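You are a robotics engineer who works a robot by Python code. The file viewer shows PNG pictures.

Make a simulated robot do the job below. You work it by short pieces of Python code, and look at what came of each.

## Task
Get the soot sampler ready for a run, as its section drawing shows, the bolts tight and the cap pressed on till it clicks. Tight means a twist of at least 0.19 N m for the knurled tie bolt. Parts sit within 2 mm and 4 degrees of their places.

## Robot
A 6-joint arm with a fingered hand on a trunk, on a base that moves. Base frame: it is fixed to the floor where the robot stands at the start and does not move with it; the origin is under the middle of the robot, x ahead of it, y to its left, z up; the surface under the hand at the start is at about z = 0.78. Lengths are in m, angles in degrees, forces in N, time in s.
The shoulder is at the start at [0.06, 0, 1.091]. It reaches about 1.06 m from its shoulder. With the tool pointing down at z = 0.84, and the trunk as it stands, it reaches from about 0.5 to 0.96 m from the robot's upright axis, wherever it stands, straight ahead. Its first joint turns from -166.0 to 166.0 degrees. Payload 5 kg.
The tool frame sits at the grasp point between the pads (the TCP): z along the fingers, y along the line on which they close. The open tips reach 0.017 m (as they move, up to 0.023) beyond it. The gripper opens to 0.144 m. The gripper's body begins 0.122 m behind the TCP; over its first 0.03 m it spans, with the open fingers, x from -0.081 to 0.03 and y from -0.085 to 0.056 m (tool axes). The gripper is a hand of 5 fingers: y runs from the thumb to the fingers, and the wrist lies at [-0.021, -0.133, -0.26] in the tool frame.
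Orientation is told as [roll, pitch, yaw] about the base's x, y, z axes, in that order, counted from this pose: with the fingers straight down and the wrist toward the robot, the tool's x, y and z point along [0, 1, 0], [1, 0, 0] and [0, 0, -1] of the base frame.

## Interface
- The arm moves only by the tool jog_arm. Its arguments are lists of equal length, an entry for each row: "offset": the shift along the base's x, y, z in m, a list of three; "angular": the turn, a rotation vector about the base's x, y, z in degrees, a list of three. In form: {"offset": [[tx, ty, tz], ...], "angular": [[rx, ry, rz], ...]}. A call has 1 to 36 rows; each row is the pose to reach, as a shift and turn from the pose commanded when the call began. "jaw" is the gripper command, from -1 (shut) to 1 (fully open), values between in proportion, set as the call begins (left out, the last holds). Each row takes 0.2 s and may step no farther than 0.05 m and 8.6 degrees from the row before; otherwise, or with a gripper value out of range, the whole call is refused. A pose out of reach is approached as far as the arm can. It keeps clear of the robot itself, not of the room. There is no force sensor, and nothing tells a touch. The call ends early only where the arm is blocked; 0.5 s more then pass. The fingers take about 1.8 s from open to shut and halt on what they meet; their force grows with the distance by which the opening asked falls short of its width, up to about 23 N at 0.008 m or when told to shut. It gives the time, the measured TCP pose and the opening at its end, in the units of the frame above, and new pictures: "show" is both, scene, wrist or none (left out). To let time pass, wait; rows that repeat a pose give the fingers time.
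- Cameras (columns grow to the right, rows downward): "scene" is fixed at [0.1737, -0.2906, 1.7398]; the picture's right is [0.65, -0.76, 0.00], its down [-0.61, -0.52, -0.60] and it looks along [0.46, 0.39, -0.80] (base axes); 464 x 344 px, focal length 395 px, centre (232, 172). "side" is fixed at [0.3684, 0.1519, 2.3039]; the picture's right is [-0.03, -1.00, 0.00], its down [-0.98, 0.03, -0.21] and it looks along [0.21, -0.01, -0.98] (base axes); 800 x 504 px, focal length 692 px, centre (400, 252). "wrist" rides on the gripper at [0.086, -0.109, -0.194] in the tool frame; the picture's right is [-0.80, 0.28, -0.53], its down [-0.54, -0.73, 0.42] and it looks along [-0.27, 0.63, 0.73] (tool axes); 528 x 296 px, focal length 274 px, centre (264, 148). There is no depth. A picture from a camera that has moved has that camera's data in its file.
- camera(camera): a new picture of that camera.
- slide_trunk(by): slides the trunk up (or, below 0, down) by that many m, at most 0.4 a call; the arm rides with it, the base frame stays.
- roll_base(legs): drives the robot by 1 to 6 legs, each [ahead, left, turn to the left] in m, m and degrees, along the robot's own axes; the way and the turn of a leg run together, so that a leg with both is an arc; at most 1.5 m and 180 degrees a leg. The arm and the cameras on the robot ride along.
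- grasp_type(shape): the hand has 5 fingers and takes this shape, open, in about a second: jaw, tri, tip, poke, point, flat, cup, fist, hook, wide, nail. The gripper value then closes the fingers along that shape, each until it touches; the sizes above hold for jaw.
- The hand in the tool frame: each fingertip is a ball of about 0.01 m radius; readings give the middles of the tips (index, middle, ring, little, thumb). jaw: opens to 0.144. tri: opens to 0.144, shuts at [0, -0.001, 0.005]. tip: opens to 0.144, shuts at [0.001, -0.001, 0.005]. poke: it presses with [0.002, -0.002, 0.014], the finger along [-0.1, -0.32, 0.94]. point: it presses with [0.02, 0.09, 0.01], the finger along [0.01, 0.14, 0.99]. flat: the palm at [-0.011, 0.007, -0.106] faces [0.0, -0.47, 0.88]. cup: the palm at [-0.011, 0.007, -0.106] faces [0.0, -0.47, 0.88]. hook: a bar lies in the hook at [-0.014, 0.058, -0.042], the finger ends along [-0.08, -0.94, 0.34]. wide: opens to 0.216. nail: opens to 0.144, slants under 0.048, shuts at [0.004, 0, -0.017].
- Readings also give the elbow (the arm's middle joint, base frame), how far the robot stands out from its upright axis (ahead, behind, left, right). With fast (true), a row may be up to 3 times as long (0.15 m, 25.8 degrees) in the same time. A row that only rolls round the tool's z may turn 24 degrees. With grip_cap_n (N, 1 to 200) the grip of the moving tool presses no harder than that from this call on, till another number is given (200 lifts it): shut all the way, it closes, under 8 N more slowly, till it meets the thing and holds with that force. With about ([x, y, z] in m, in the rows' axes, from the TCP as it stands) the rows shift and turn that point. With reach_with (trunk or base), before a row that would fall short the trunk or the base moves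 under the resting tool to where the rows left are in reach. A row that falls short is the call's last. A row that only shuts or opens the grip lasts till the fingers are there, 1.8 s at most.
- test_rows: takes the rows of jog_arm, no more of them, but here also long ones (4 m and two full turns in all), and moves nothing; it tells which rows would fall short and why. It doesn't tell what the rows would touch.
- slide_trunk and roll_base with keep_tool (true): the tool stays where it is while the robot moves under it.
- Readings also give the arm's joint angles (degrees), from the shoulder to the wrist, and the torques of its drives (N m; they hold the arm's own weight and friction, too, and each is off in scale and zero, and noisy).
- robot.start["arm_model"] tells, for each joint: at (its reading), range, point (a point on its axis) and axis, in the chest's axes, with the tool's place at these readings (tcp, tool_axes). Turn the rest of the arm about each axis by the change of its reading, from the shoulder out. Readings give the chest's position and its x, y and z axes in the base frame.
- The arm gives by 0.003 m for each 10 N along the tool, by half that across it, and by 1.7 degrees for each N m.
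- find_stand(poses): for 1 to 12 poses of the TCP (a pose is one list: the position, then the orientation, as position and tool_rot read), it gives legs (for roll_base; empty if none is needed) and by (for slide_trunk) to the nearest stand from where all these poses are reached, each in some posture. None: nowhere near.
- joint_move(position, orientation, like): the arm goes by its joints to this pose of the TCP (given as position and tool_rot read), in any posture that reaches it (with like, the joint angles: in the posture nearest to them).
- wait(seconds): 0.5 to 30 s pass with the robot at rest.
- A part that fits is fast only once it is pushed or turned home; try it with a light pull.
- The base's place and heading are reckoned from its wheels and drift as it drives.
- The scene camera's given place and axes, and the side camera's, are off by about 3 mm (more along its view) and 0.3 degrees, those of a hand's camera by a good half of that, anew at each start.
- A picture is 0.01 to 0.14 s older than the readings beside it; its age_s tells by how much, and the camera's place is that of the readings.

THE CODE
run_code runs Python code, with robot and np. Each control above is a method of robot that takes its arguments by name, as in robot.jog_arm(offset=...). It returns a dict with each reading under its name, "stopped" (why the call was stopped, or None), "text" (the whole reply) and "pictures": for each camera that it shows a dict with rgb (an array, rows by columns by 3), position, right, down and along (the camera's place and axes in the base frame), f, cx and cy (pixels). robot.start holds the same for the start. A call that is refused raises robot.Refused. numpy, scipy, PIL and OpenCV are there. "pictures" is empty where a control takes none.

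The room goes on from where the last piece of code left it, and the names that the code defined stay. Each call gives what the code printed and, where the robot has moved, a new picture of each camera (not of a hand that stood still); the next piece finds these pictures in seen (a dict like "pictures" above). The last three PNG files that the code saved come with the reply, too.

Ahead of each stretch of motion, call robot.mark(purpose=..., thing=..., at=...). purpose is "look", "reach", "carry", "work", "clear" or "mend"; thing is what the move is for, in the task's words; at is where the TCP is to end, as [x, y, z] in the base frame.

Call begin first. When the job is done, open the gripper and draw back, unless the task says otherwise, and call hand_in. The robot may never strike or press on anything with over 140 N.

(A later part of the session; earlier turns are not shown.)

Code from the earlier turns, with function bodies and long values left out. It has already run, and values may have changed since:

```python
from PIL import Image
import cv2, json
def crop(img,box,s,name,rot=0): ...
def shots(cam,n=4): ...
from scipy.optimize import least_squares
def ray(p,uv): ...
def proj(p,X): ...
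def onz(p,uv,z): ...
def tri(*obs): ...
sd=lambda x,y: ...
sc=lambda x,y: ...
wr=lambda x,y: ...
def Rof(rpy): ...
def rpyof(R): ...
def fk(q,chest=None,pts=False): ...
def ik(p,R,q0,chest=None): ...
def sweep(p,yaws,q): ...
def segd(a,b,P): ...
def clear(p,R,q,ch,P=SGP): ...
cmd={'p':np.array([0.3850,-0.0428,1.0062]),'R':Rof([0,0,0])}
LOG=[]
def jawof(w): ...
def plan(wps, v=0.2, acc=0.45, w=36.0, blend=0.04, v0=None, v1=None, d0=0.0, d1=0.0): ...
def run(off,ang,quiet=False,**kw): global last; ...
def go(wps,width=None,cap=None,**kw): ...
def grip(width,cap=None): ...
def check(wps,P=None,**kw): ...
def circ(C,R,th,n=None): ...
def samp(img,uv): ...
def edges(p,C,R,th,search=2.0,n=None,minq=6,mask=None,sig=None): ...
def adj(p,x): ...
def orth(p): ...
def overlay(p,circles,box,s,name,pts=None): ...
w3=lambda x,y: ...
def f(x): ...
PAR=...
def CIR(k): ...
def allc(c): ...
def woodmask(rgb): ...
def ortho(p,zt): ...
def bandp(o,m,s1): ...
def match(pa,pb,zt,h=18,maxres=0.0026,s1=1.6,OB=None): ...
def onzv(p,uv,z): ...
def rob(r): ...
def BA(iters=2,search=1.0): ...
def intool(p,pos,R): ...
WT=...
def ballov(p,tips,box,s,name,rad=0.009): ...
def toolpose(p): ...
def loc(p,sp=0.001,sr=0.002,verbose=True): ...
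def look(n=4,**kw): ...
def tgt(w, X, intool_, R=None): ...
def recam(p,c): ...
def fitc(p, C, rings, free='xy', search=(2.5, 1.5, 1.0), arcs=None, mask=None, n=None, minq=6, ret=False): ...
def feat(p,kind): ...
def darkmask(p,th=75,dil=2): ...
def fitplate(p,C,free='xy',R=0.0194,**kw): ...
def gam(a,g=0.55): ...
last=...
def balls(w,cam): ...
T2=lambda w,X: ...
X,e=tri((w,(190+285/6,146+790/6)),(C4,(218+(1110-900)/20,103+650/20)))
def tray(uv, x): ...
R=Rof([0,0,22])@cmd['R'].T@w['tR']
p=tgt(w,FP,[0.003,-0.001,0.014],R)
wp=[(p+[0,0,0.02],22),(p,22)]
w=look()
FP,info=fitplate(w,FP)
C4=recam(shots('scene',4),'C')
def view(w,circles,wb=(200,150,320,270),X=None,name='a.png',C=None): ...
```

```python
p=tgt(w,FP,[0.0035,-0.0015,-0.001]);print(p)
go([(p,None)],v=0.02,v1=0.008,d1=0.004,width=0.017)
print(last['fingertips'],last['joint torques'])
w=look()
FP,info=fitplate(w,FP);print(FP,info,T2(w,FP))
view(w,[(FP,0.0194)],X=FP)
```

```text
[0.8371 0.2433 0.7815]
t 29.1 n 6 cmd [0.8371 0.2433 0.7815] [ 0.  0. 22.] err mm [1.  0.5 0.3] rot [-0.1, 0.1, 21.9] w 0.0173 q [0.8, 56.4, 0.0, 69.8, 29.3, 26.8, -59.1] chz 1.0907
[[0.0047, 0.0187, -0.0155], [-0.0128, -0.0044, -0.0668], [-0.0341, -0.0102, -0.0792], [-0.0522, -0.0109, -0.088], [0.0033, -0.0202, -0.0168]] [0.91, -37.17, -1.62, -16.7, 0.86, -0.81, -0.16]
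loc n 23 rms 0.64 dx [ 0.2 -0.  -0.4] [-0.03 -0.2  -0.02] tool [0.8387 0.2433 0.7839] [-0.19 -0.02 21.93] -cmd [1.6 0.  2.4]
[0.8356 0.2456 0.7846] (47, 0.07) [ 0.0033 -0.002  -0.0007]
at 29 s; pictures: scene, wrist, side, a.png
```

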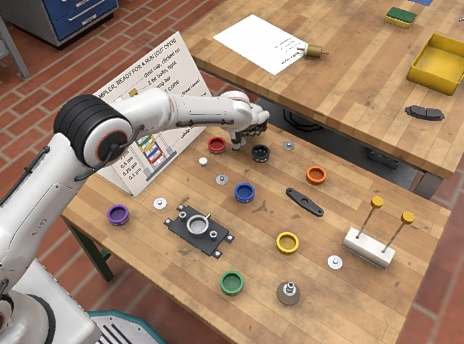

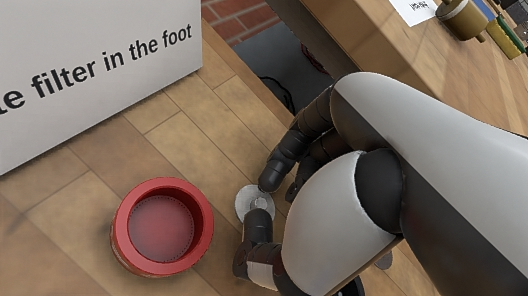

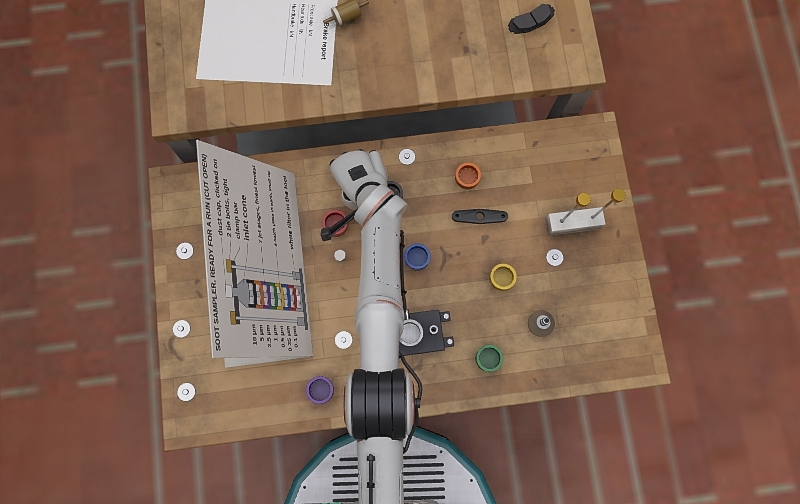

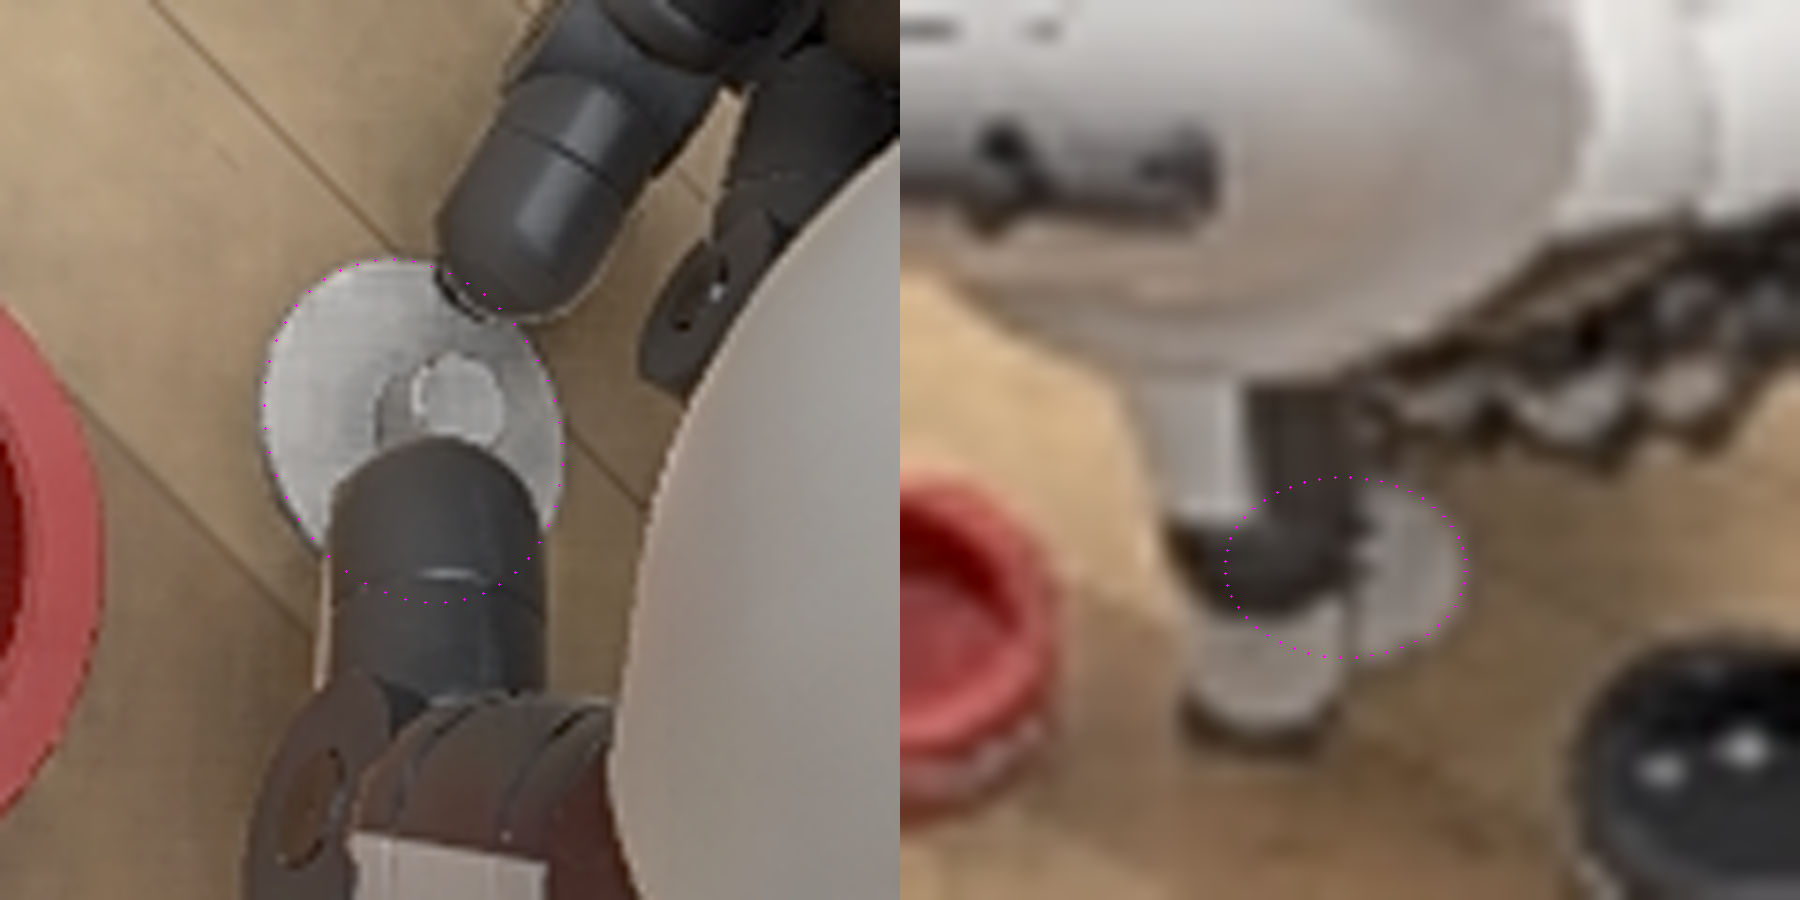

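```python
go([(cmd['p']+[0,0,-0.002],None)],v=0.006)
print(last['fingertips'],last['joint torques'])
w=look()
FP,info=fitplate(w,FP);print(FP,info,T2(w,FP))
view(w,[(FP,0.0194)])
```

```text
t 29.8 n 2 cmd [0.8371 0.2433 0.7795] [ 0.  0. 22.] err mm [-0.7 -0.2  0.7] rot [-0.1, 0.1, 21.9] w 0.017 q [0.8, 56.6, 0.0, 69.8, 29.7, 26.6, -59.4] chz 1.0906
[[0.0039, 0.0194, -0.0154], [-0.0128, -0.0044, -0.0668], [-0.0341, -0.0102, -0.0792], [-0.0522, -0.0109, -0.088], [0.0033, -0.0202, -0.0168]] [0.21, -38.01, -1.78, -16.2, 1.01, -0.99, -0.2]
loc n 23 rms 0.67 dx [0.1 0.2 1.2] [-0.05 -0.23 -0.01] tool [0.8383 0.2434 0.7811] [-0.21 -0.11 21.9 ] -cmd [1.2 0.1 1.6]
[0.8355 0.2457 0.7846] (52, 0.07) [ 0.0032 -0.0017 -0.0035]
at 30 s; pictures: scene, wrist, side, a.png
```

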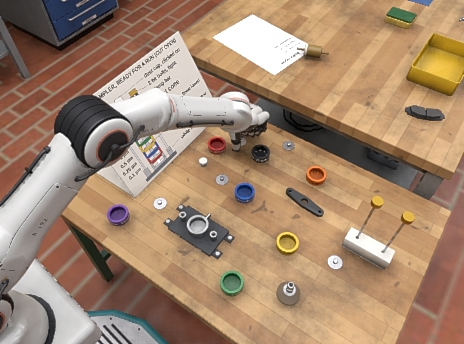

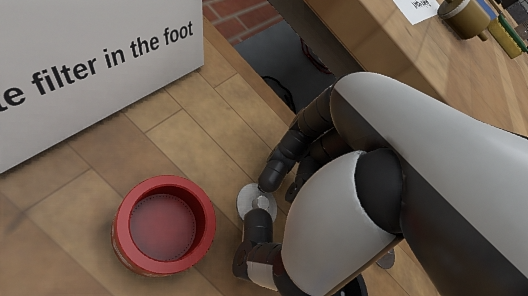

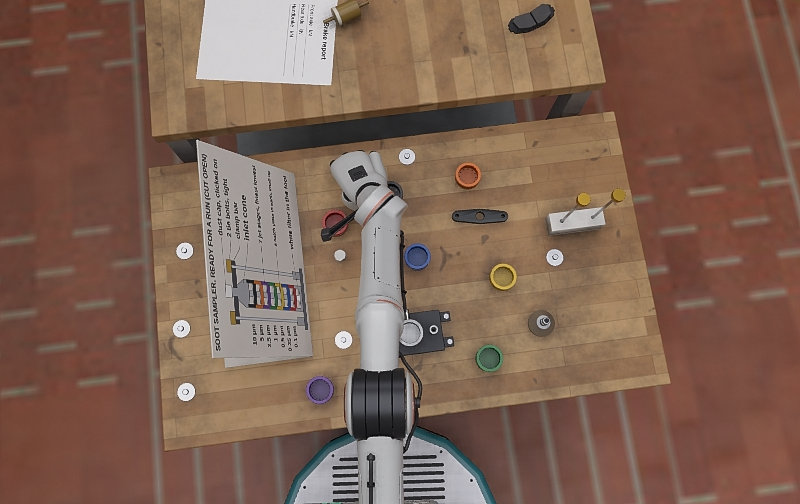

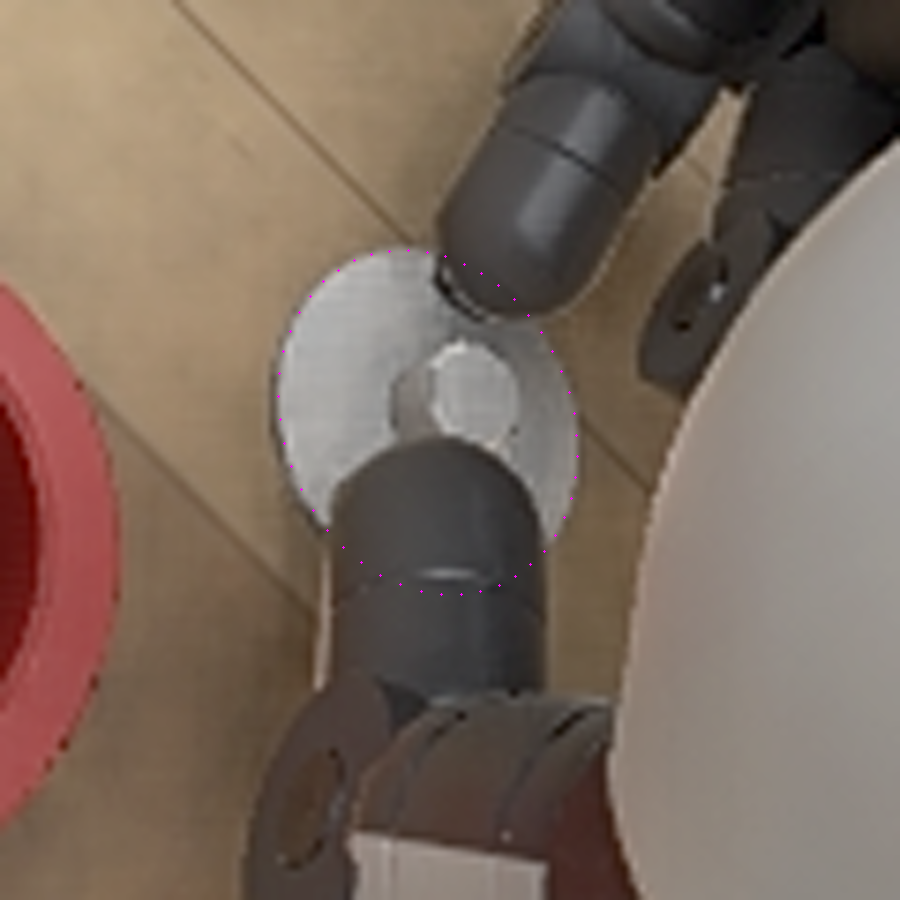

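```python
go([(cmd['p']+[0,0,-0.002],None)],v=0.006)
print(last['fingertips'],last['joint torques'])
w=look()
FP,info=fitplate(w,FP);print(FP,info,T2(w,FP))
view(w,[(FP,0.0194)])
```

```text
t 31.2 n 2 cmd [0.8371 0.2433 0.7775] [ 0.  0. 22.] err mm [ 1.  -0.2  0. ] rot [-0.1, 0.1, 21.9] w 0.0171 q [0.8, 56.8, 0.0, 69.8, 30.0, 26.4, -59.7] chz 1.0907
[[0.0039, 0.0194, -0.0154], [-0.0128, -0.0044, -0.0668], [-0.0341, -0.0102, -0.0792], [-0.0522, -0.0109, -0.088], [0.0033, -0.0202, -0.0168]] [0.38, -36.31, -1.69, -15.37, 0.86, -0.83, -0.22]
loc n 23 rms 0.64 dx [-0.5 -0.2 -0. ] [-0.07 -0.13 -0.07] tool [0.8385 0.2433 0.7795] [-0.25 -0.17 21.88] -cmd [1.4 0.1 2. ]
[0.8351 0.2457 0.7846] (50, 0.16) [ 0.0034 -0.0022 -0.0051]
at 31 s; pictures: scene, wrist, side, a.png
```

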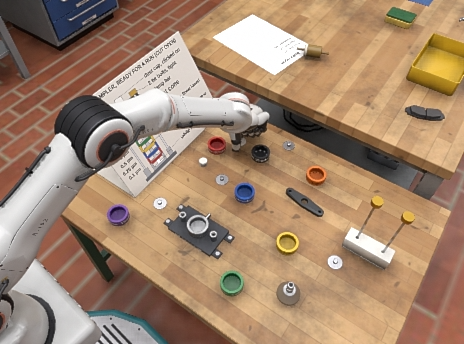

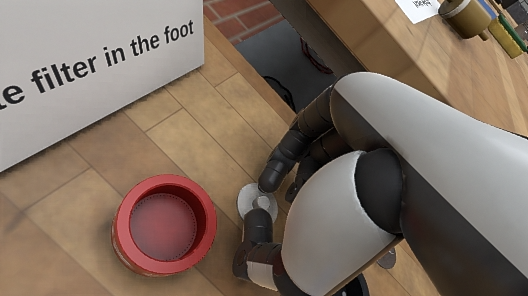

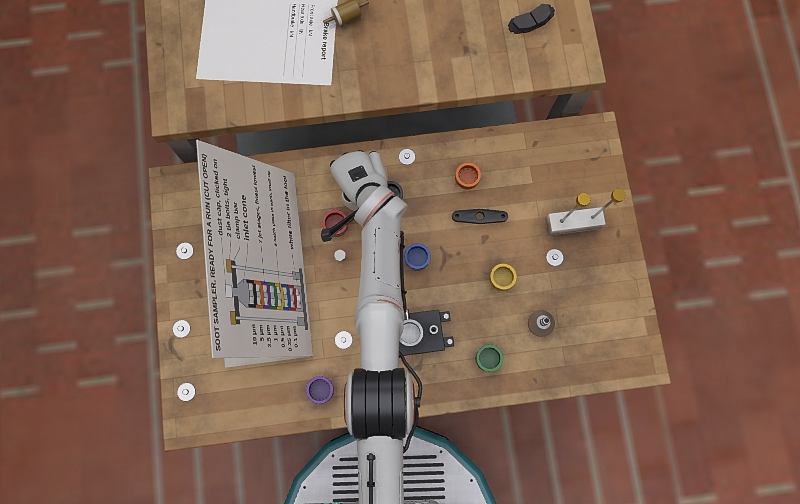

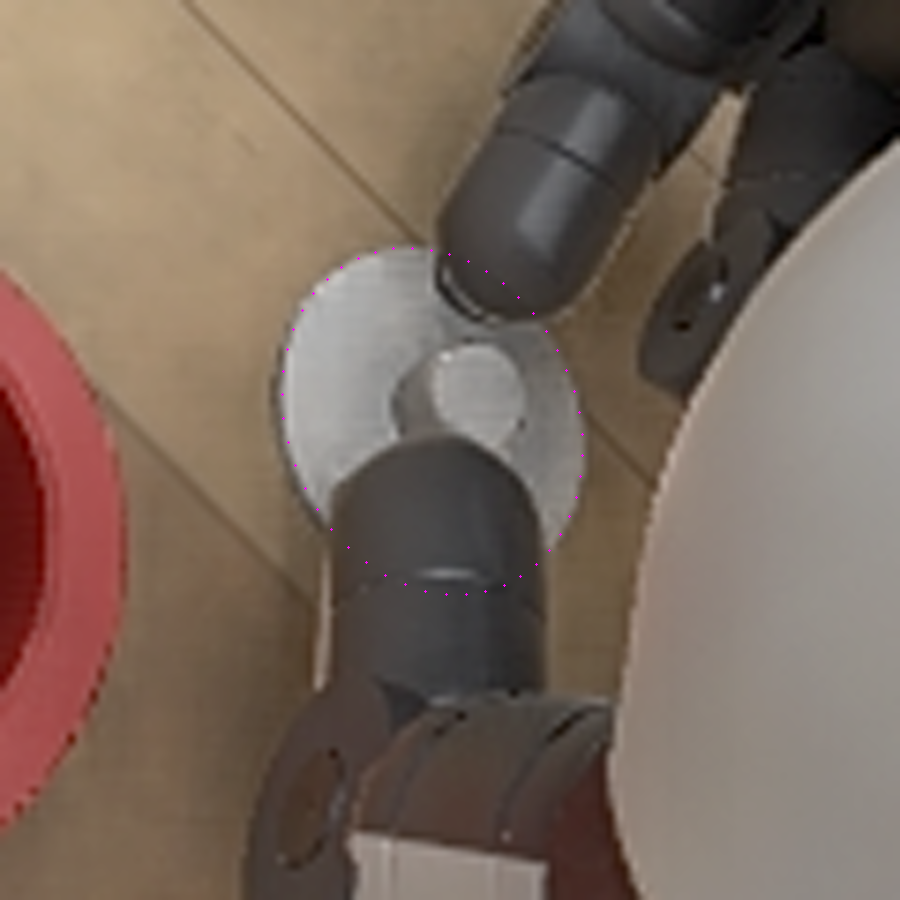

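```python
grip(0,cap=5);print(last['joint torques'])
w=look()
FP,info=fitplate(w,FP);print(FP,info,T2(w,FP))
view(w,[(FP,0.0194)],name='b.png');t_before=T2(w,FP)
robot.mark(purpose='carry',thing='white filter',at=[0.513,0.123,0.81])
go([(cmd['p']+[0,0,0.03],None)],v=0.04,v0=0.02,d0=0.005)
print(last['fingertips'],last['joint torques'])
w=look()
X=w['tp']+w['tR']@t_before
X,info=fitplate(w,X);print(X,info,T2(w,X))
view(w,[(X,0.0194)],X=X)
```

```text
t 32.1 n 1 cmd [0.8371 0.2433 0.7775] [ 0.  0. 22.] err mm [ 0.8 -0.2 -0.1] rot [0.0, 0.1, 21.9] w 0.0082 q [0.8, 56.8, 0.0, 69.8, 29.9, 26.5, -59.7] chz 1.0907
tips [0.0054, 0.0129, -0.016] [0.0039, -0.0182, -0.0177]
[0.4, -36.36, -1.7, -15.59, 0.95, -0.87, -0.2]
loc n 23 rms 0.68 dx [-0.4 -0.1  0. ] [-0.06 -0.13 -0.07] tool [0.8383 0.2434 0.7794] [-0.21 -0.14 21.89] -cmd [1.3 0.1 1.9]
[0.8329 0.2451 0.7846] (49, 0.12) [ 0.0036 -0.0043 -0.0052]
t 33.6 n 5 cmd [0.8371 0.2433 0.8075] [ 0.  0. 22.] err mm [-0.8  1.6  0.5] rot [-0.1, 0.1, 21.9] w 0.0046 q [0.7, 53.8, 0.0, 70.5, 26.3, 28.5, -56.9] chz 1.0906
[[0.0052, 0.0128, -0.0163], [-0.0125, -0.0057, -0.0757], [-0.0341, -0.0085, -0.087], [-0.0515, -0.0104, -0.0948], [0.0032, -0.0153, -0.0178]] [1.27, -36.75, -1.78, -16.46, 1.02, -0.96, -0.17]
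loc n 22 rms 0.66 dx [0.6 1.3 0.4] [-0.08 -0.16 -0.08] tool [0.838  0.2442 0.8095] [-0.22 -0.09 21.95] -cmd [0.9 1.  2. ]
[0.8294 0.2458 0.8147] (42, 0.21) [ 0.0047 -0.0074 -0.0052]
at 34 s; pictures: scene, wrist, side, b.png, a.png
```

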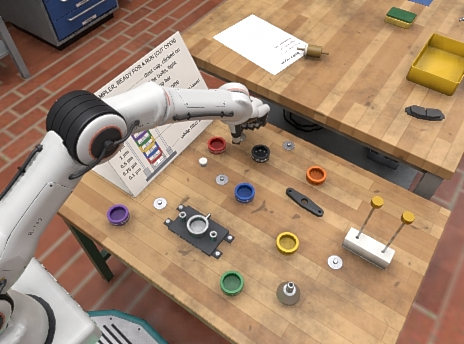

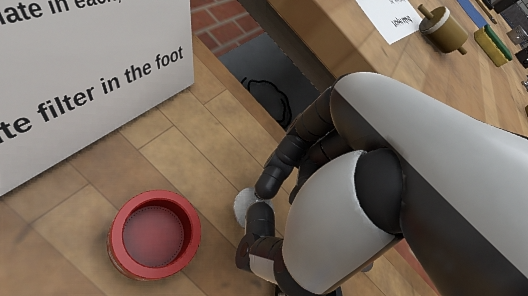

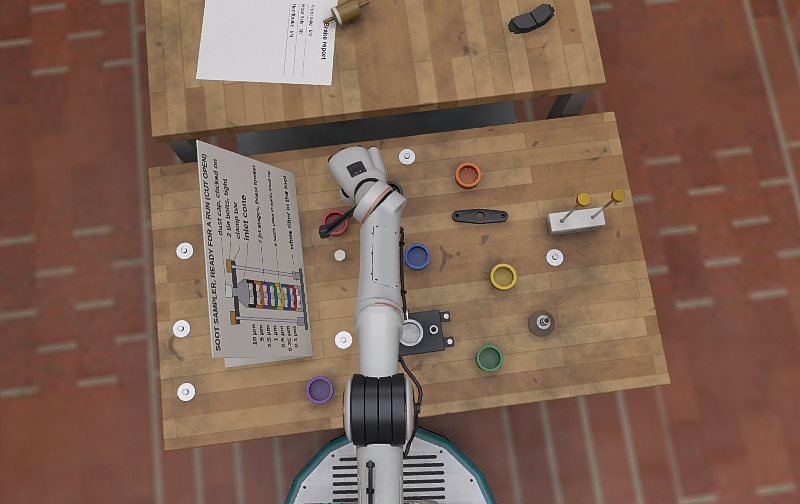

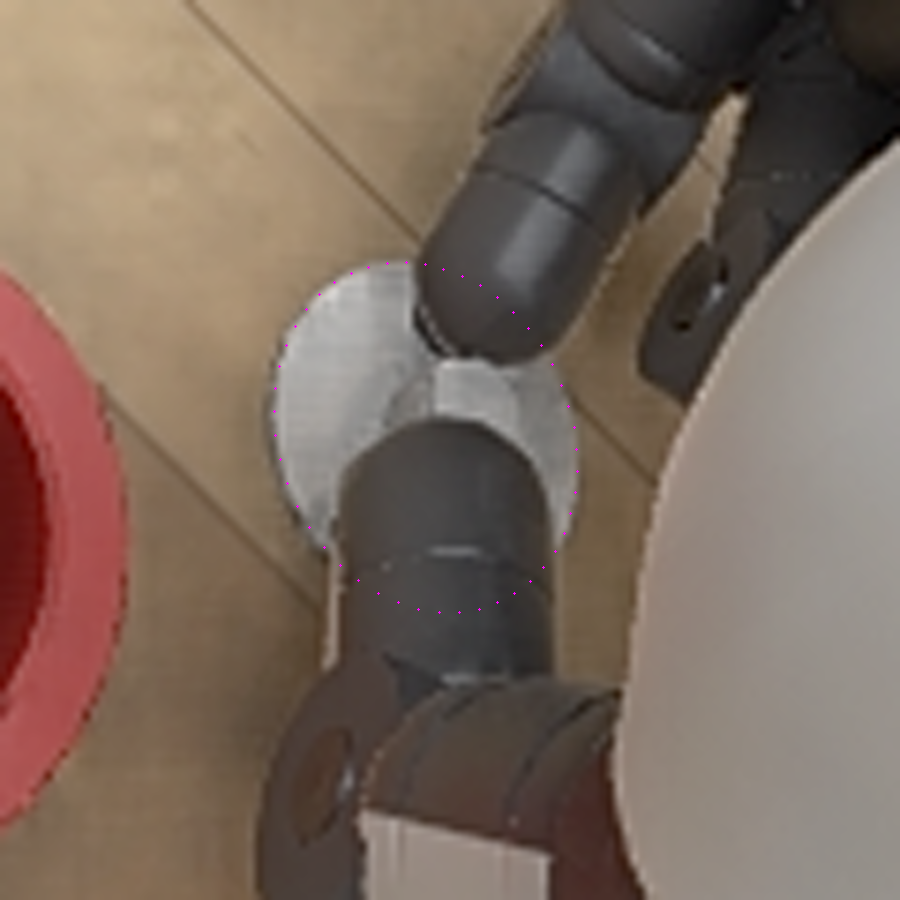

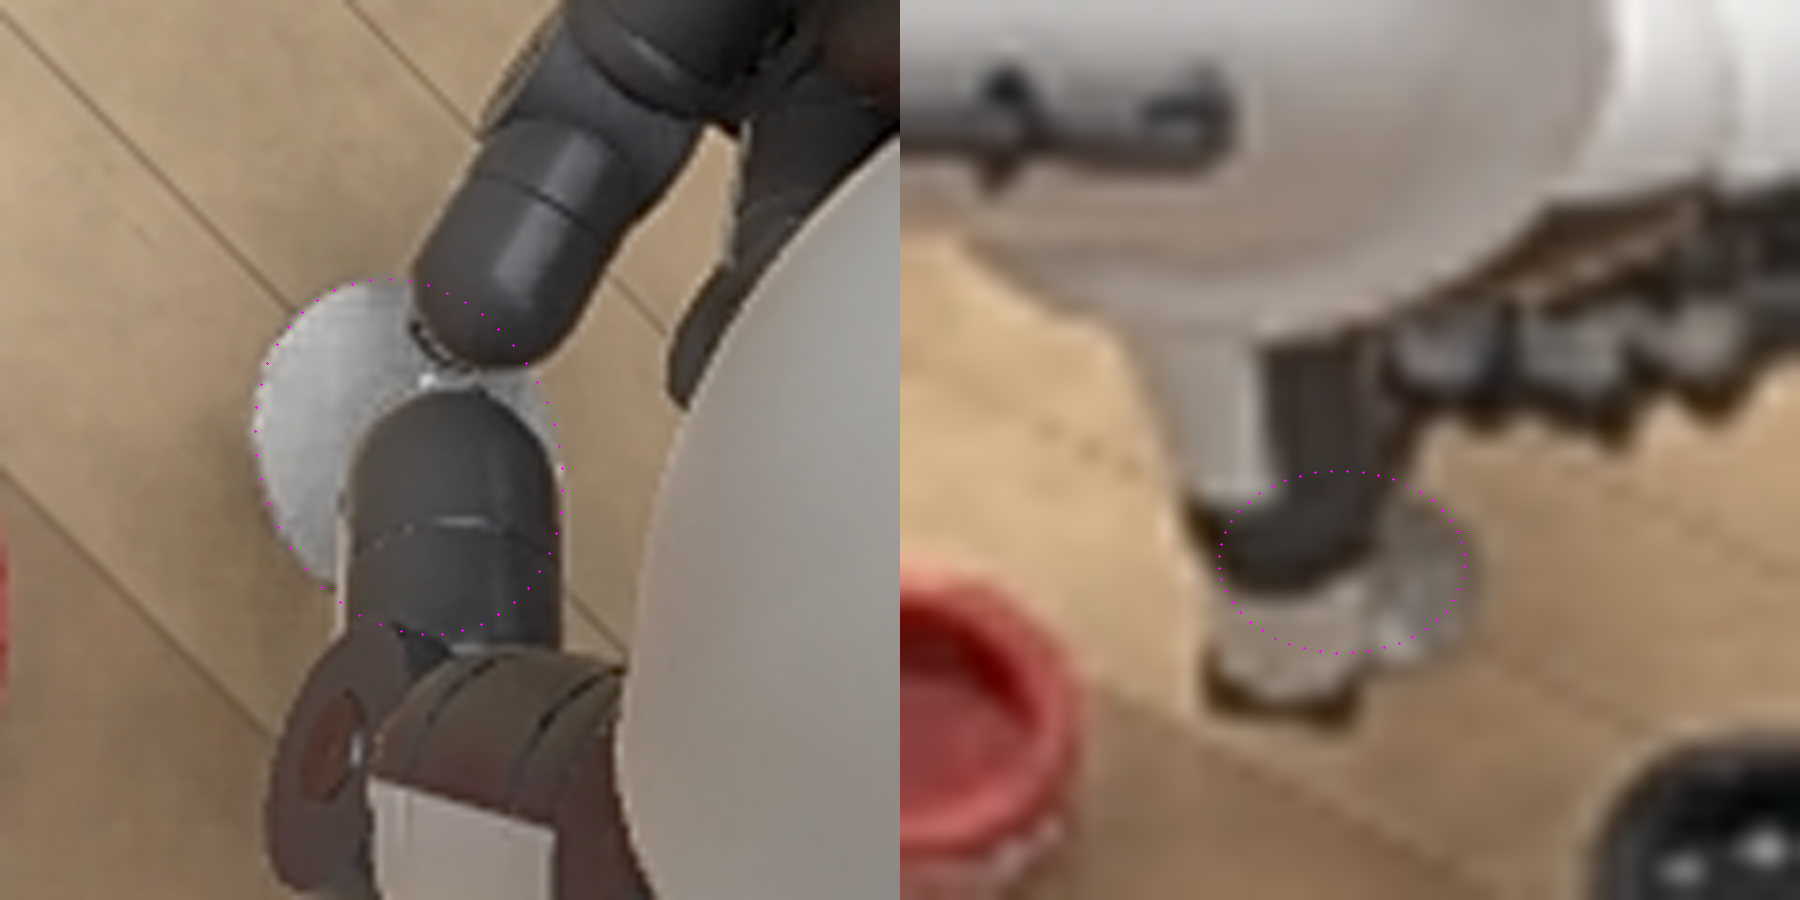

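```python
def fitpose(p,C,R=0.0194,n0=(0,0,1),prior=None,search=(3,1.5,1.0),mask=None,minq=12,kind='plate',arc=None):
    q=feat(p,kind) if kind else p;mask=darkmask(p,62) if mask is None else mask
    x=np.r_[C,n0[0],n0[1]].astype(float);x0=x.copy();sg=np.array(prior or [0.003,0.003,0.003,0.15,0.15])
    for se in search:
        th=np.linspace(0,2*np.pi,120,endpoint=False)
        if arc: th=th[np.abs((np.degrees(th)-arc[0]+180)%360-180)<=arc[1]]
        th,uv,N=edges(q,x[:3],R,th,se,n=[x[3],x[4],1],mask=mask,minq=minq)
        f=lambda x:np.r_[rob(np.sum((proj(p,circ(x[:3],R,th,[x[3],x[4],1]))-uv)*N,1)/0.15)*0.6,(x-x0)/sg]
        s=least_squares(f,x,x_scale=[.001]*3+[.05]*2);x=s.x
    p['_pts']=uv;sd_=np.sqrt(np.diag(np.linalg.inv(s.jac.T@s.jac)))
    return x,sd_,len(th),np.median(np.abs(s.fun[:-5]))
w=look(6)
X0=w['tp']+w['tR']@np.array([0.0036,-0.004,-0.002])
x,sd_,n,m=fitpose(w,X0);nn=np.array([x[3],x[4],1]);nn/=np.linalg.norm(nn)
print(T2(w,x[:3]),w['tR'].T@nn,sd_,n,m)
wg=dict(w);wg['rgb']=gam(w['rgb'],0.8)
overlay(wg,[(x[:3],0.0194,nn),(x[:3],0.006,nn),(x[:3]+nn*0.01,0.006,nn)],(225,175,290,240),15,'a.png',w['_pts']);
crop(w['rgb'],(225,175,290,240),15,'b.png')
```

```text
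loc n 22 rms 0.66 dx [0.6 1.3 0.4] [-0.08 -0.16 -0.08] tool [0.838  0.2443 0.8095] [-0.22 -0.09 21.95] -cmd [0.9 1.  2. ]
[ 0.0033 -0.005  -0.0011] [ 0.0248  0.0153 -0.9996] [0.0013 0.0002 0.0018 0.0188 0.0109] 58 0.6506851016165967
at 34 s; pictures: a.png, b.png
```

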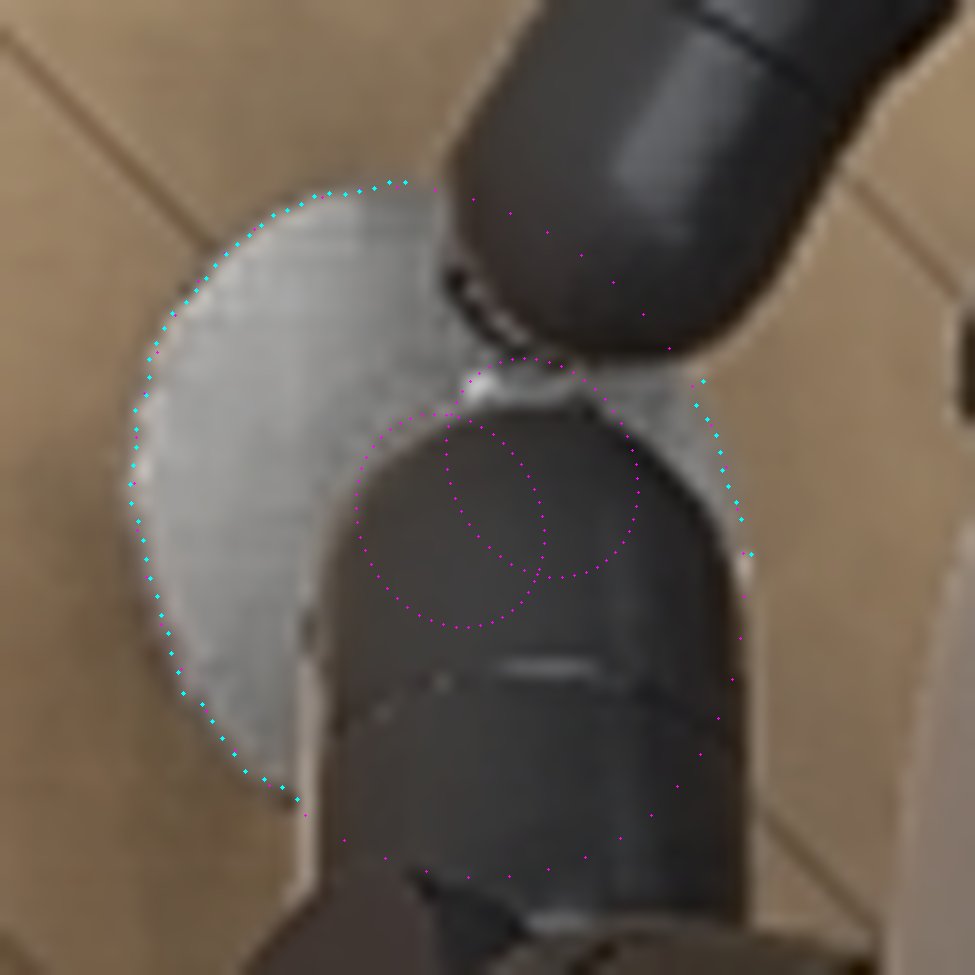

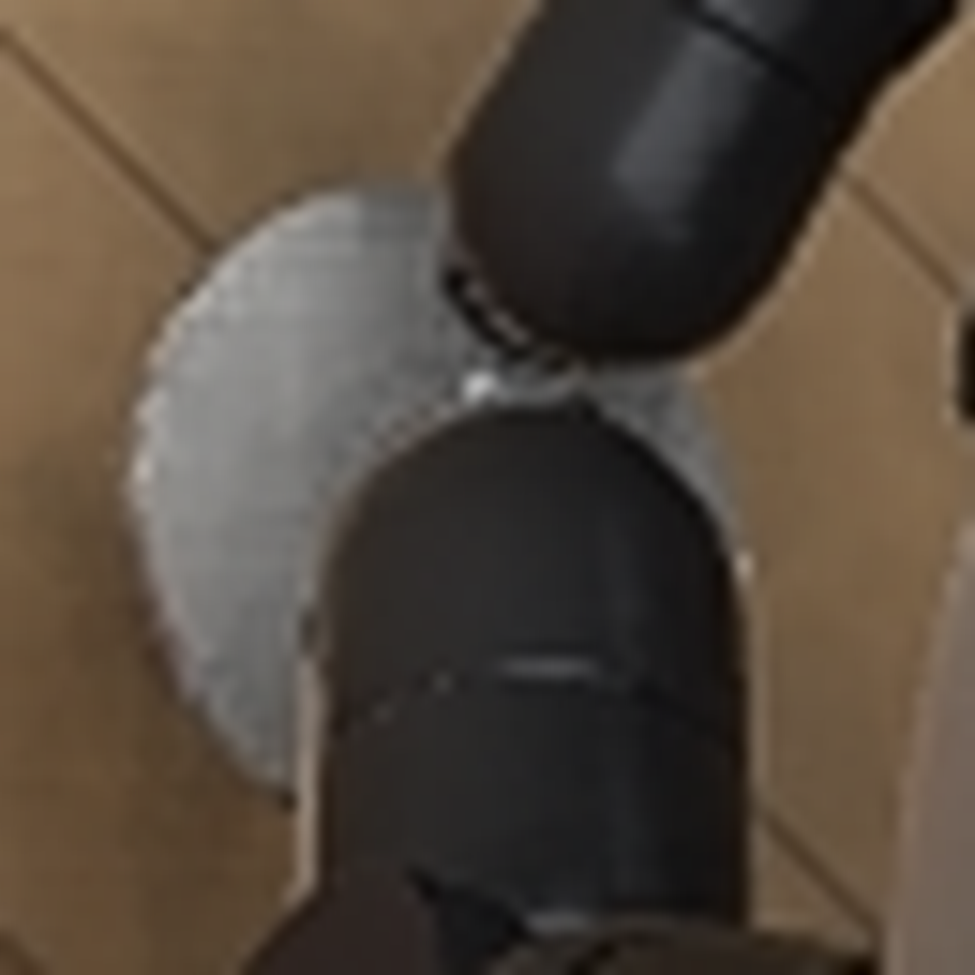

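```python
held=T2(w,x[:3]);FOOT=np.array([PAR['footx'],PAR['footy'],PAR['zf']])
OFF=np.array([0.001,-0.001,0.002])  # located pose minus commanded pose
def aim(X,intool_,yaw): return np.array(X)-Rof([0,0,yaw])@np.array(intool_)-OFF
p=aim(FOOT+[0,0,0.012],held,-40)
wp=[([0.815,0.232,0.845],-14),([0.60,0.155,0.845],-40),(p,-40)]
check(wp,v=0.15,blend=0.05)
go(wp,v=0.15,acc=0.25,blend=0.05)
print(last['fingertips'])
w=look()
view(w,[(FOOT,0.0286),(FOOT,0.0229),(w['tp']+w['tR']@held,0.0194)],X=FOOT)
```

```text
rows 17 qmin [ -6.  12.   0.  72. -99.  19. -53.] qmax [  0.  53.   0. 139.  25.  30. 121.] maxstep [ 1.  4.  0.  6. 18.  4. 24.] clear [0.176 0.121 0.081]
every row is in reach
fingertips at the last pose, as now bent (base frame): [[0.526, 0.114, 0.842], [0.503, 0.112, 0.902], [0.485, 0.097, 0.913], [0.473, 0.085, 0.921], [0.504, 0.13, 0.844]]
t 37.9 n 19 cmd [0.5139 0.1184 0.8262] [  0.   0. -40.] err mm [-0.8 -0.2  1.1] rot [-0.1, 0.2, -40.1] w 0.0038 q [-0.7, 12.5, 0.0, 138.5, -98.1, 26.7, 119.4] chz 1.0908
[[0.0051, 0.0122, -0.0151], [-0.0125, -0.0057, -0.0757], [-0.0341, -0.0085, -0.087], [-0.0509, -0.0099, -0.0949], [0.0032, -0.0153, -0.0178]]
loc n 296 rms 0.77 dx [-0.8  0.2  0.3] [-0.17 -0.12 -0.13] tool [0.5138 0.1169 0.829 ] [ -0.2   -0.01 -40.21] -cmd [-0.2 -1.5  2.8]
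at 38 s; pictures: scene, wrist, side, a.png
```

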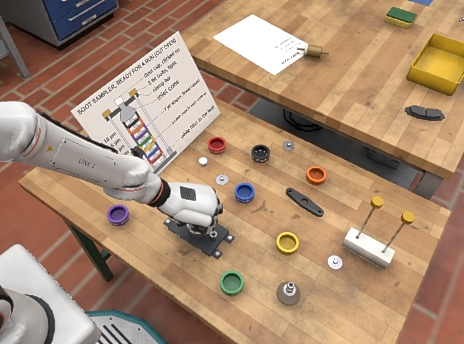

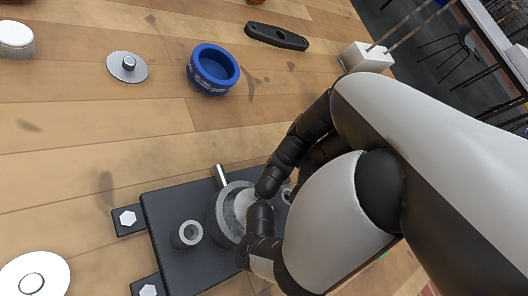

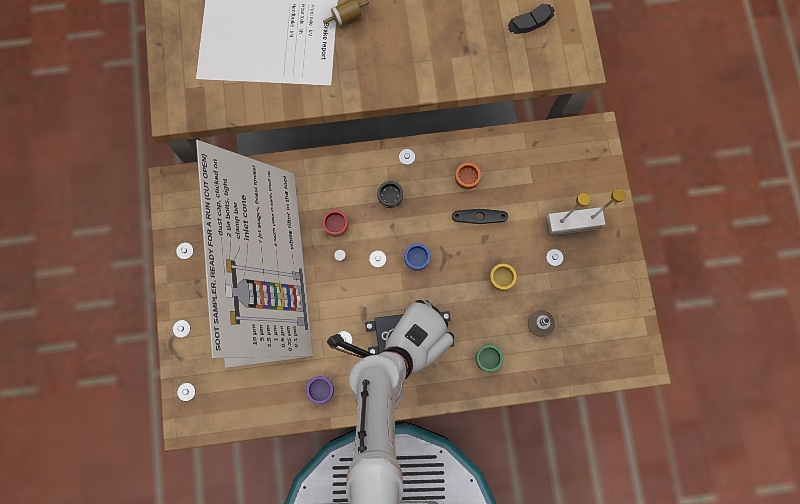

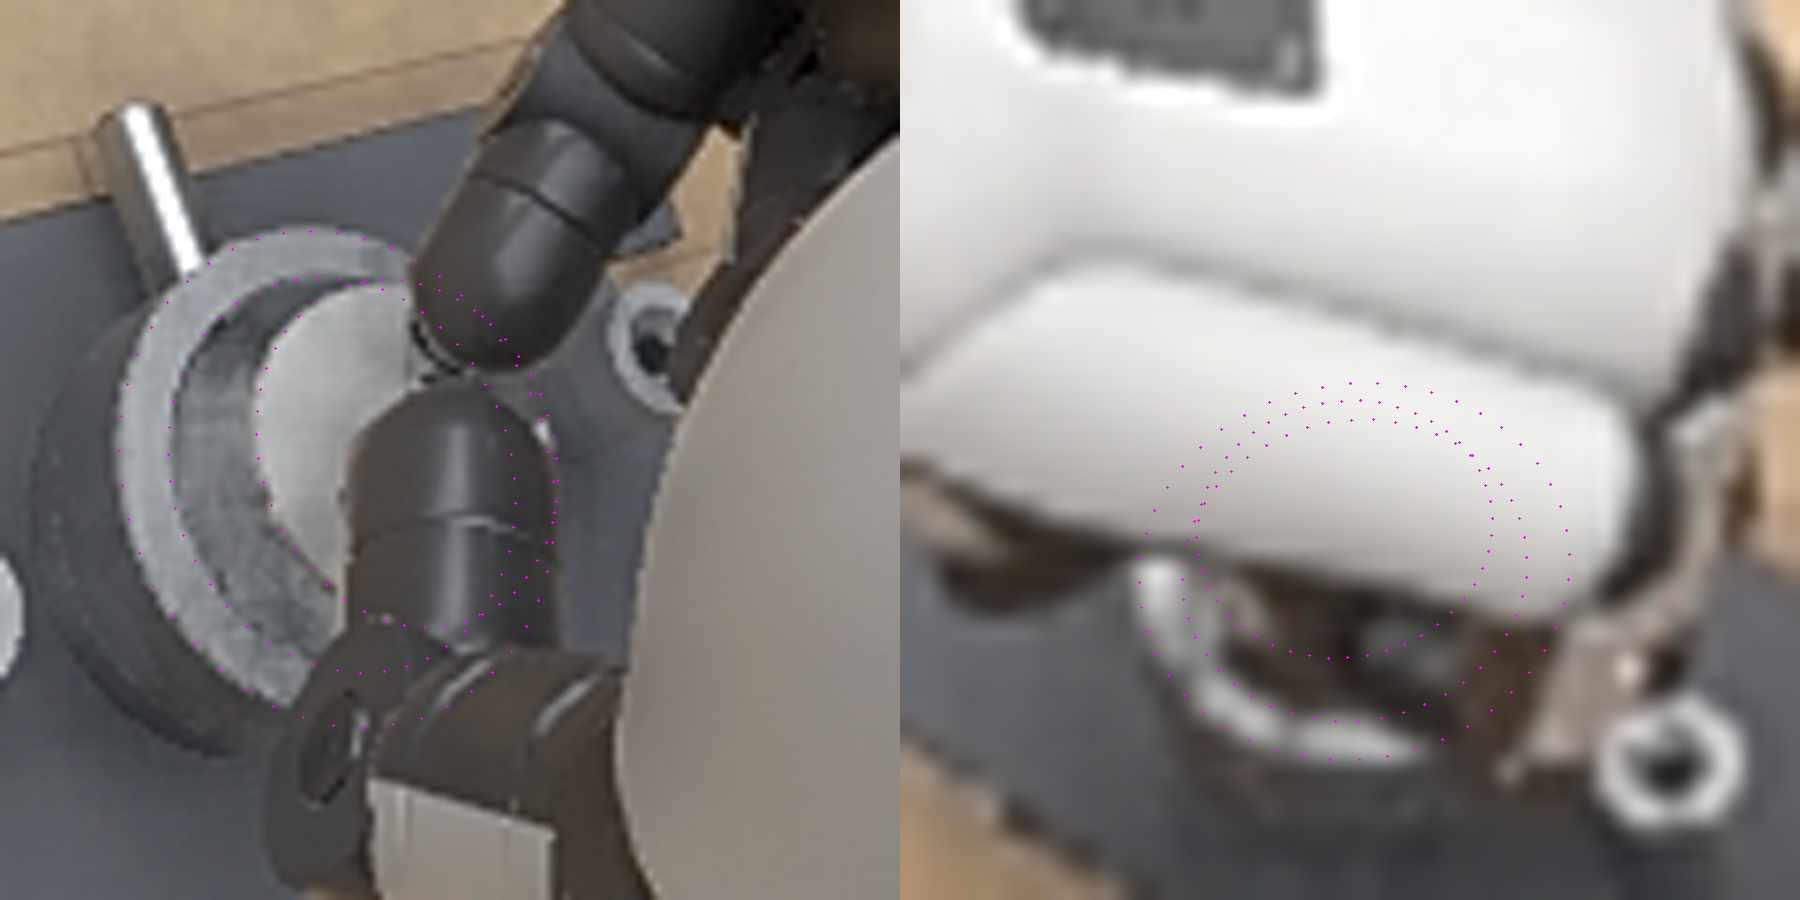

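```python
def handmask(w):
    # hand silhouette near the pinch: polygon by the tips, in wrist pixels
    m=np.zeros((296,528),np.uint8)
    cv2.fillPoly(m,[np.int32([[300,0],[528,0],[528,296],[284,296]])],1)
    return m>0
def polymask(polys):
    m=np.zeros((296*4,528*4),np.uint8)
    for P in polys: cv2.fillPoly(m,[np.int32(np.array(P)*4)],1)
    return cv2.resize(m,(528,296),interpolation=cv2.INTER_NEAREST)>0
# nail pinch, shut on a knob
MN=polymask([[(252,186),(260,165),(275,140),(330,70),(528,70),(528,296),(232,296),(233,250),(243,231),(244,212),(252,201),(253,196)]])
def fitring(p,C,rings,free='xy',mask=None,search=(2,1.2,0.8),**kw): return fitc(p,C,rings,free=free,search=search,mask=mask,ret=True,**kw)
for Ro,Ri in [(0.0286,0.0229),(0.029,0.023),(0.029,0.0225)]:
    print(Ro,Ri,fitring(w,FOOT,[(0,Ro),(0,Ri)],mask=MN),fitring(w,FOOT,[(0,Ro)],mask=MN),fitring(w,FOOT,[(0,Ri)],mask=MN))
for k in('postL','postR'): print(k,fitring(w,[PAR[k+'x'],PAR[k+'y'],PAR['zq']],[(0,0.0092)],mask=MN if k=='postL' else darkmask(w,60)),PAR[k+'x'],PAR[k+'y'])
x,sd_,n,m=fitpose(w,w['tp']+w['tR']@held,kind=None,mask=MN,search=(1.5,1.0),minq=6,prior=[0.001,0.001,0.0015,0.04,0.04]);print(T2(w,x[:3]),x,sd_,n,m)
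wg=dict(w);wg['rgb']=gam(w['rgb'],0.8)
overlay(wg,[(x[:3],0.0194),(FOOT,0.029),(FOOT,0.023)],(200,170,290,260),12,'a.png',w['_pts']);
PM=np.array([PAR['pl_midx'],PAR['pl_midy'],0.7846]);BL=np.array([PAR['bluex'],PAR['bluey'],PAR['zs']])
overlay(w,[(PM,0.019),(PM,0.006),(PM+[0,0,0.01],0.006),(BL,0.029),(BL,0.0225),(BL-[0,0,0.022],0.029)],(100,35,250,105),11,'b.png');
```

```text
0.0286 0.0229 (array([0.5136, 0.1232, 0.8174]), (89, 0.29)) (array([0.5138, 0.1234, 0.8174]), (45, 0.15)) (array([0.5135, 0.1229, 0.8174]), (45, 0.16))
0.029 0.023 (array([0.5134, 0.1229, 0.8174]), (89, 0.17)) (array([0.5135, 0.123 , 0.8174]), (44, 0.16)) (array([0.5134, 0.1228, 0.8174]), (45, 0.08))
0.029 0.0225 (array([0.5137, 0.1231, 0.8174]), (87, 0.19)) (array([0.5135, 0.123 , 0.8174]), (44, 0.16)) (array([0.5138, 0.1233, 0.8174]), (45, 0.17))
postL (array([0.5083, 0.1749, 0.8182]), (90, 0.17)) 0.5079956083146585 0.17470780726149776
postR (array([0.5185, 0.0717, 0.8182]), (55, 0.17)) 0.5185402022671567 0.0715401002942971
[ 0.0032 -0.0048 -0.0008] [0.5122 0.1224 0.8298 0.101  0.0047] [0.0002 0.0006 0.0011 0.0132 0.0193] 48 0.25687526895618884
at 38 s; pictures: a.png, b.png
```

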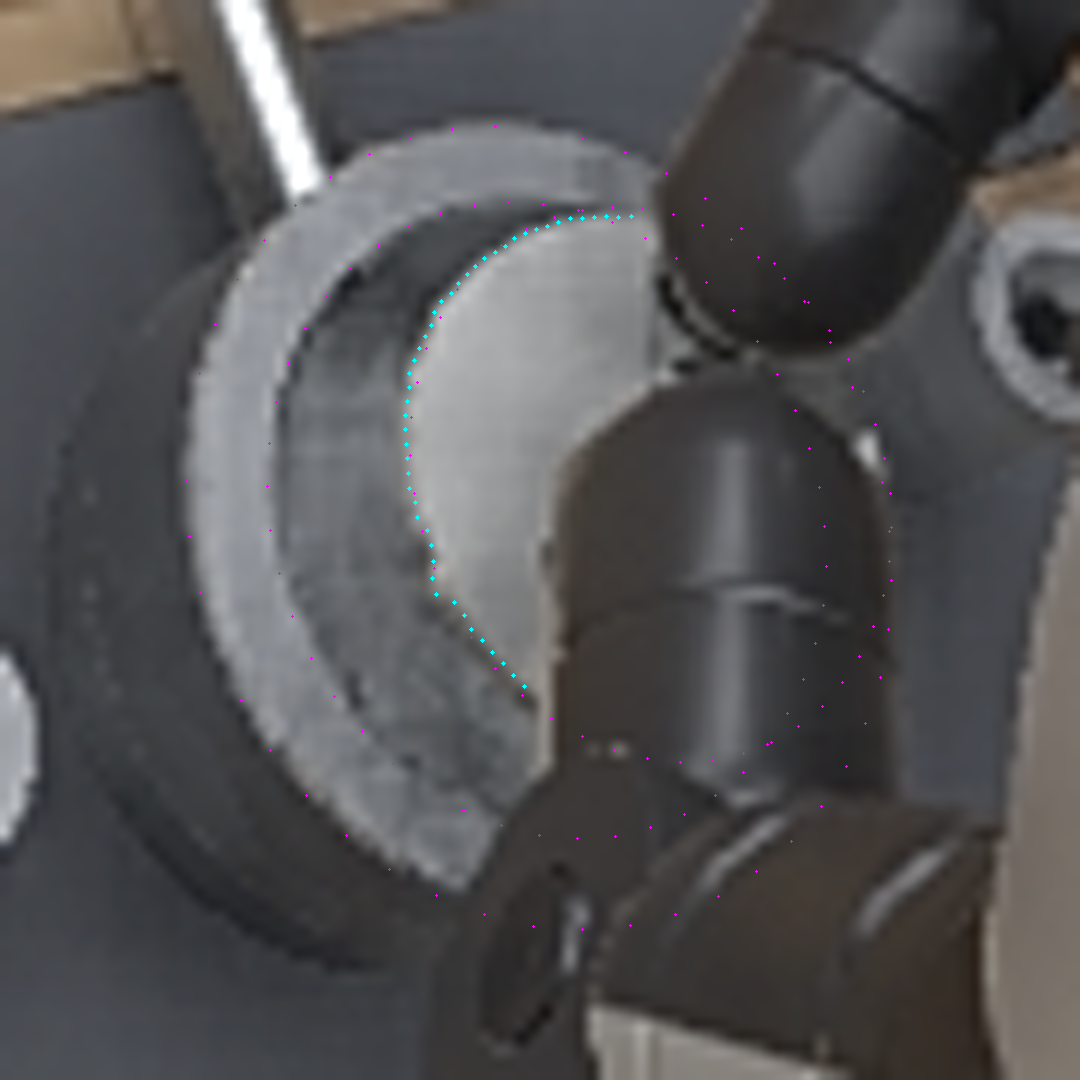

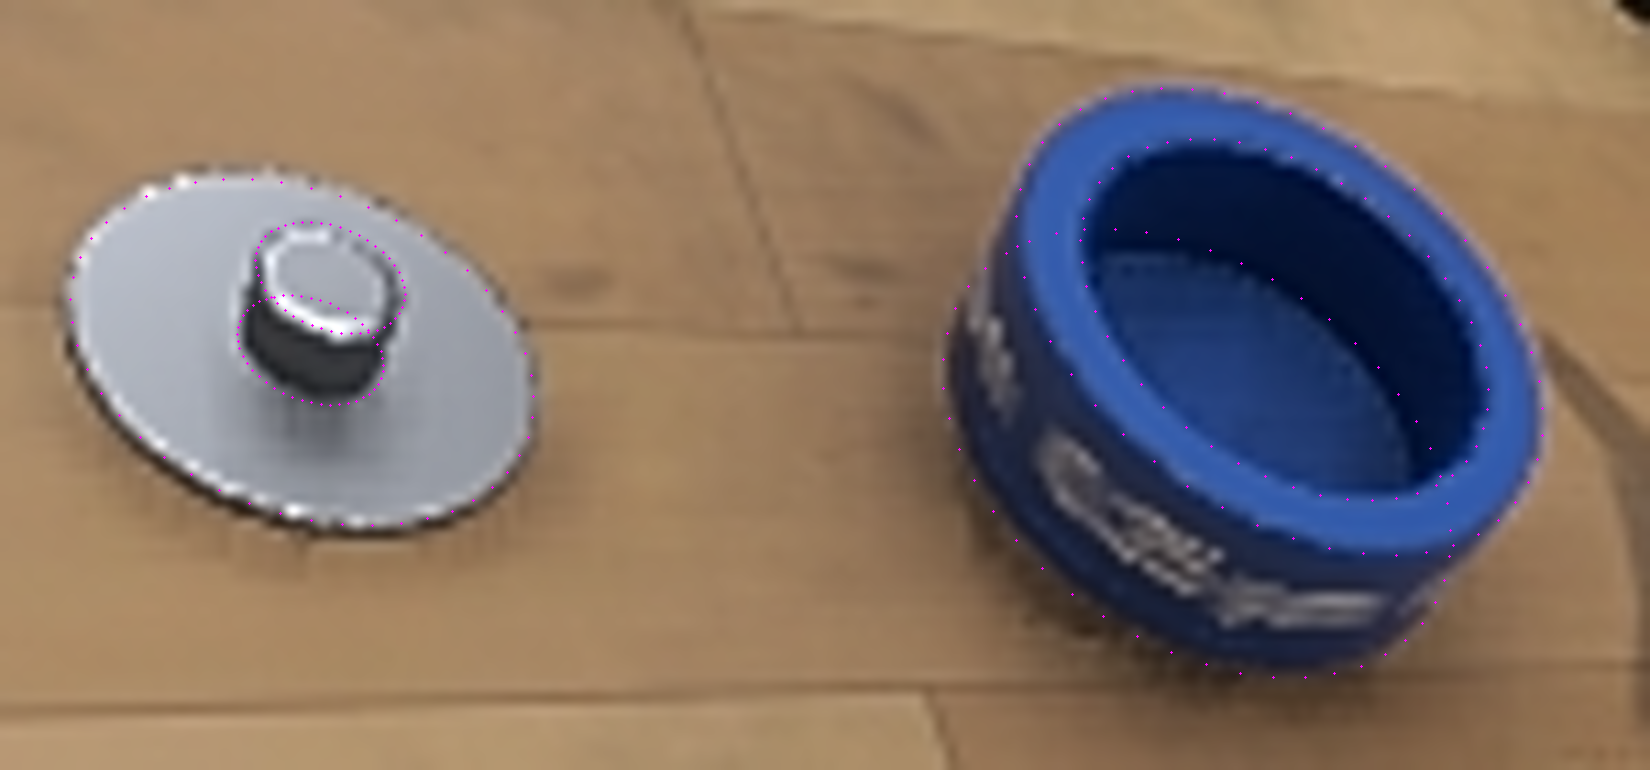

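```python
FOOT=np.array([0.5135,0.1230,0.8174]);held=np.array([0.0032,-0.0046,-0.0008])
p=tgt(w,FOOT,[held[0],held[1],-0.008]);print(p)
go([(np.r_[p[:2],cmd['p'][2]-0.007],None),(p,None)],v=0.025,blend=0.003,v1=0.01,d1=0.004)
print(last['fingertips'],last['joint torques'],LOG[-2][2]['joint torques'])
w=look()
Fm,info=fitring(w,FOOT,[(0,0.029),(0,0.023)],mask=MN);print(Fm,info,T2(w,Fm))
X=w['tp']+w['tR']@held;print(X)
view(w,[(FOOT,0.029),(FOOT,0.023),(X,0.0194)],wb=(205,160,305,260))
```

```text
[0.5151 0.1191 0.8066]
t 39.5 n 6 cmd [0.5151 0.1191 0.8066] [  0.   0. -40.] err mm [-0.4  0.5  0.7] rot [0.0, -0.1, -40.3] w 0.0043 q [-0.9, 15.9, 0.0, 138.2, -105.4, 27.3, 127.2] chz 1.0908
[[0.005, 0.0119, -0.0157], [-0.0125, -0.0057, -0.0757], [-0.0341, -0.0085, -0.087], [-0.0509, -0.0099, -0.0949], [0.0032, -0.0153, -0.0178]] [0.06, -17.54, -1.88, -9.41, -0.43, 1.05, -0.17] [0.77, -17.92, -1.75, -11.69, -0.5, 1.07, -0.15]
loc n 254 rms 0.81 dx [ 0.6 -0.9  1. ] [-0.16 -0.1  -0.09] tool [0.5149 0.1177 0.8099] [ -0.26  -0.11 -40.27] -cmd [-0.2 -1.4  3.3]
[0.5134 0.123  0.8174] (60, 0.17) [ 0.0031 -0.0046 -0.0075]
[0.5135 0.1231 0.8107]
at 39 s; pictures: scene, wrist, side, a.png
```

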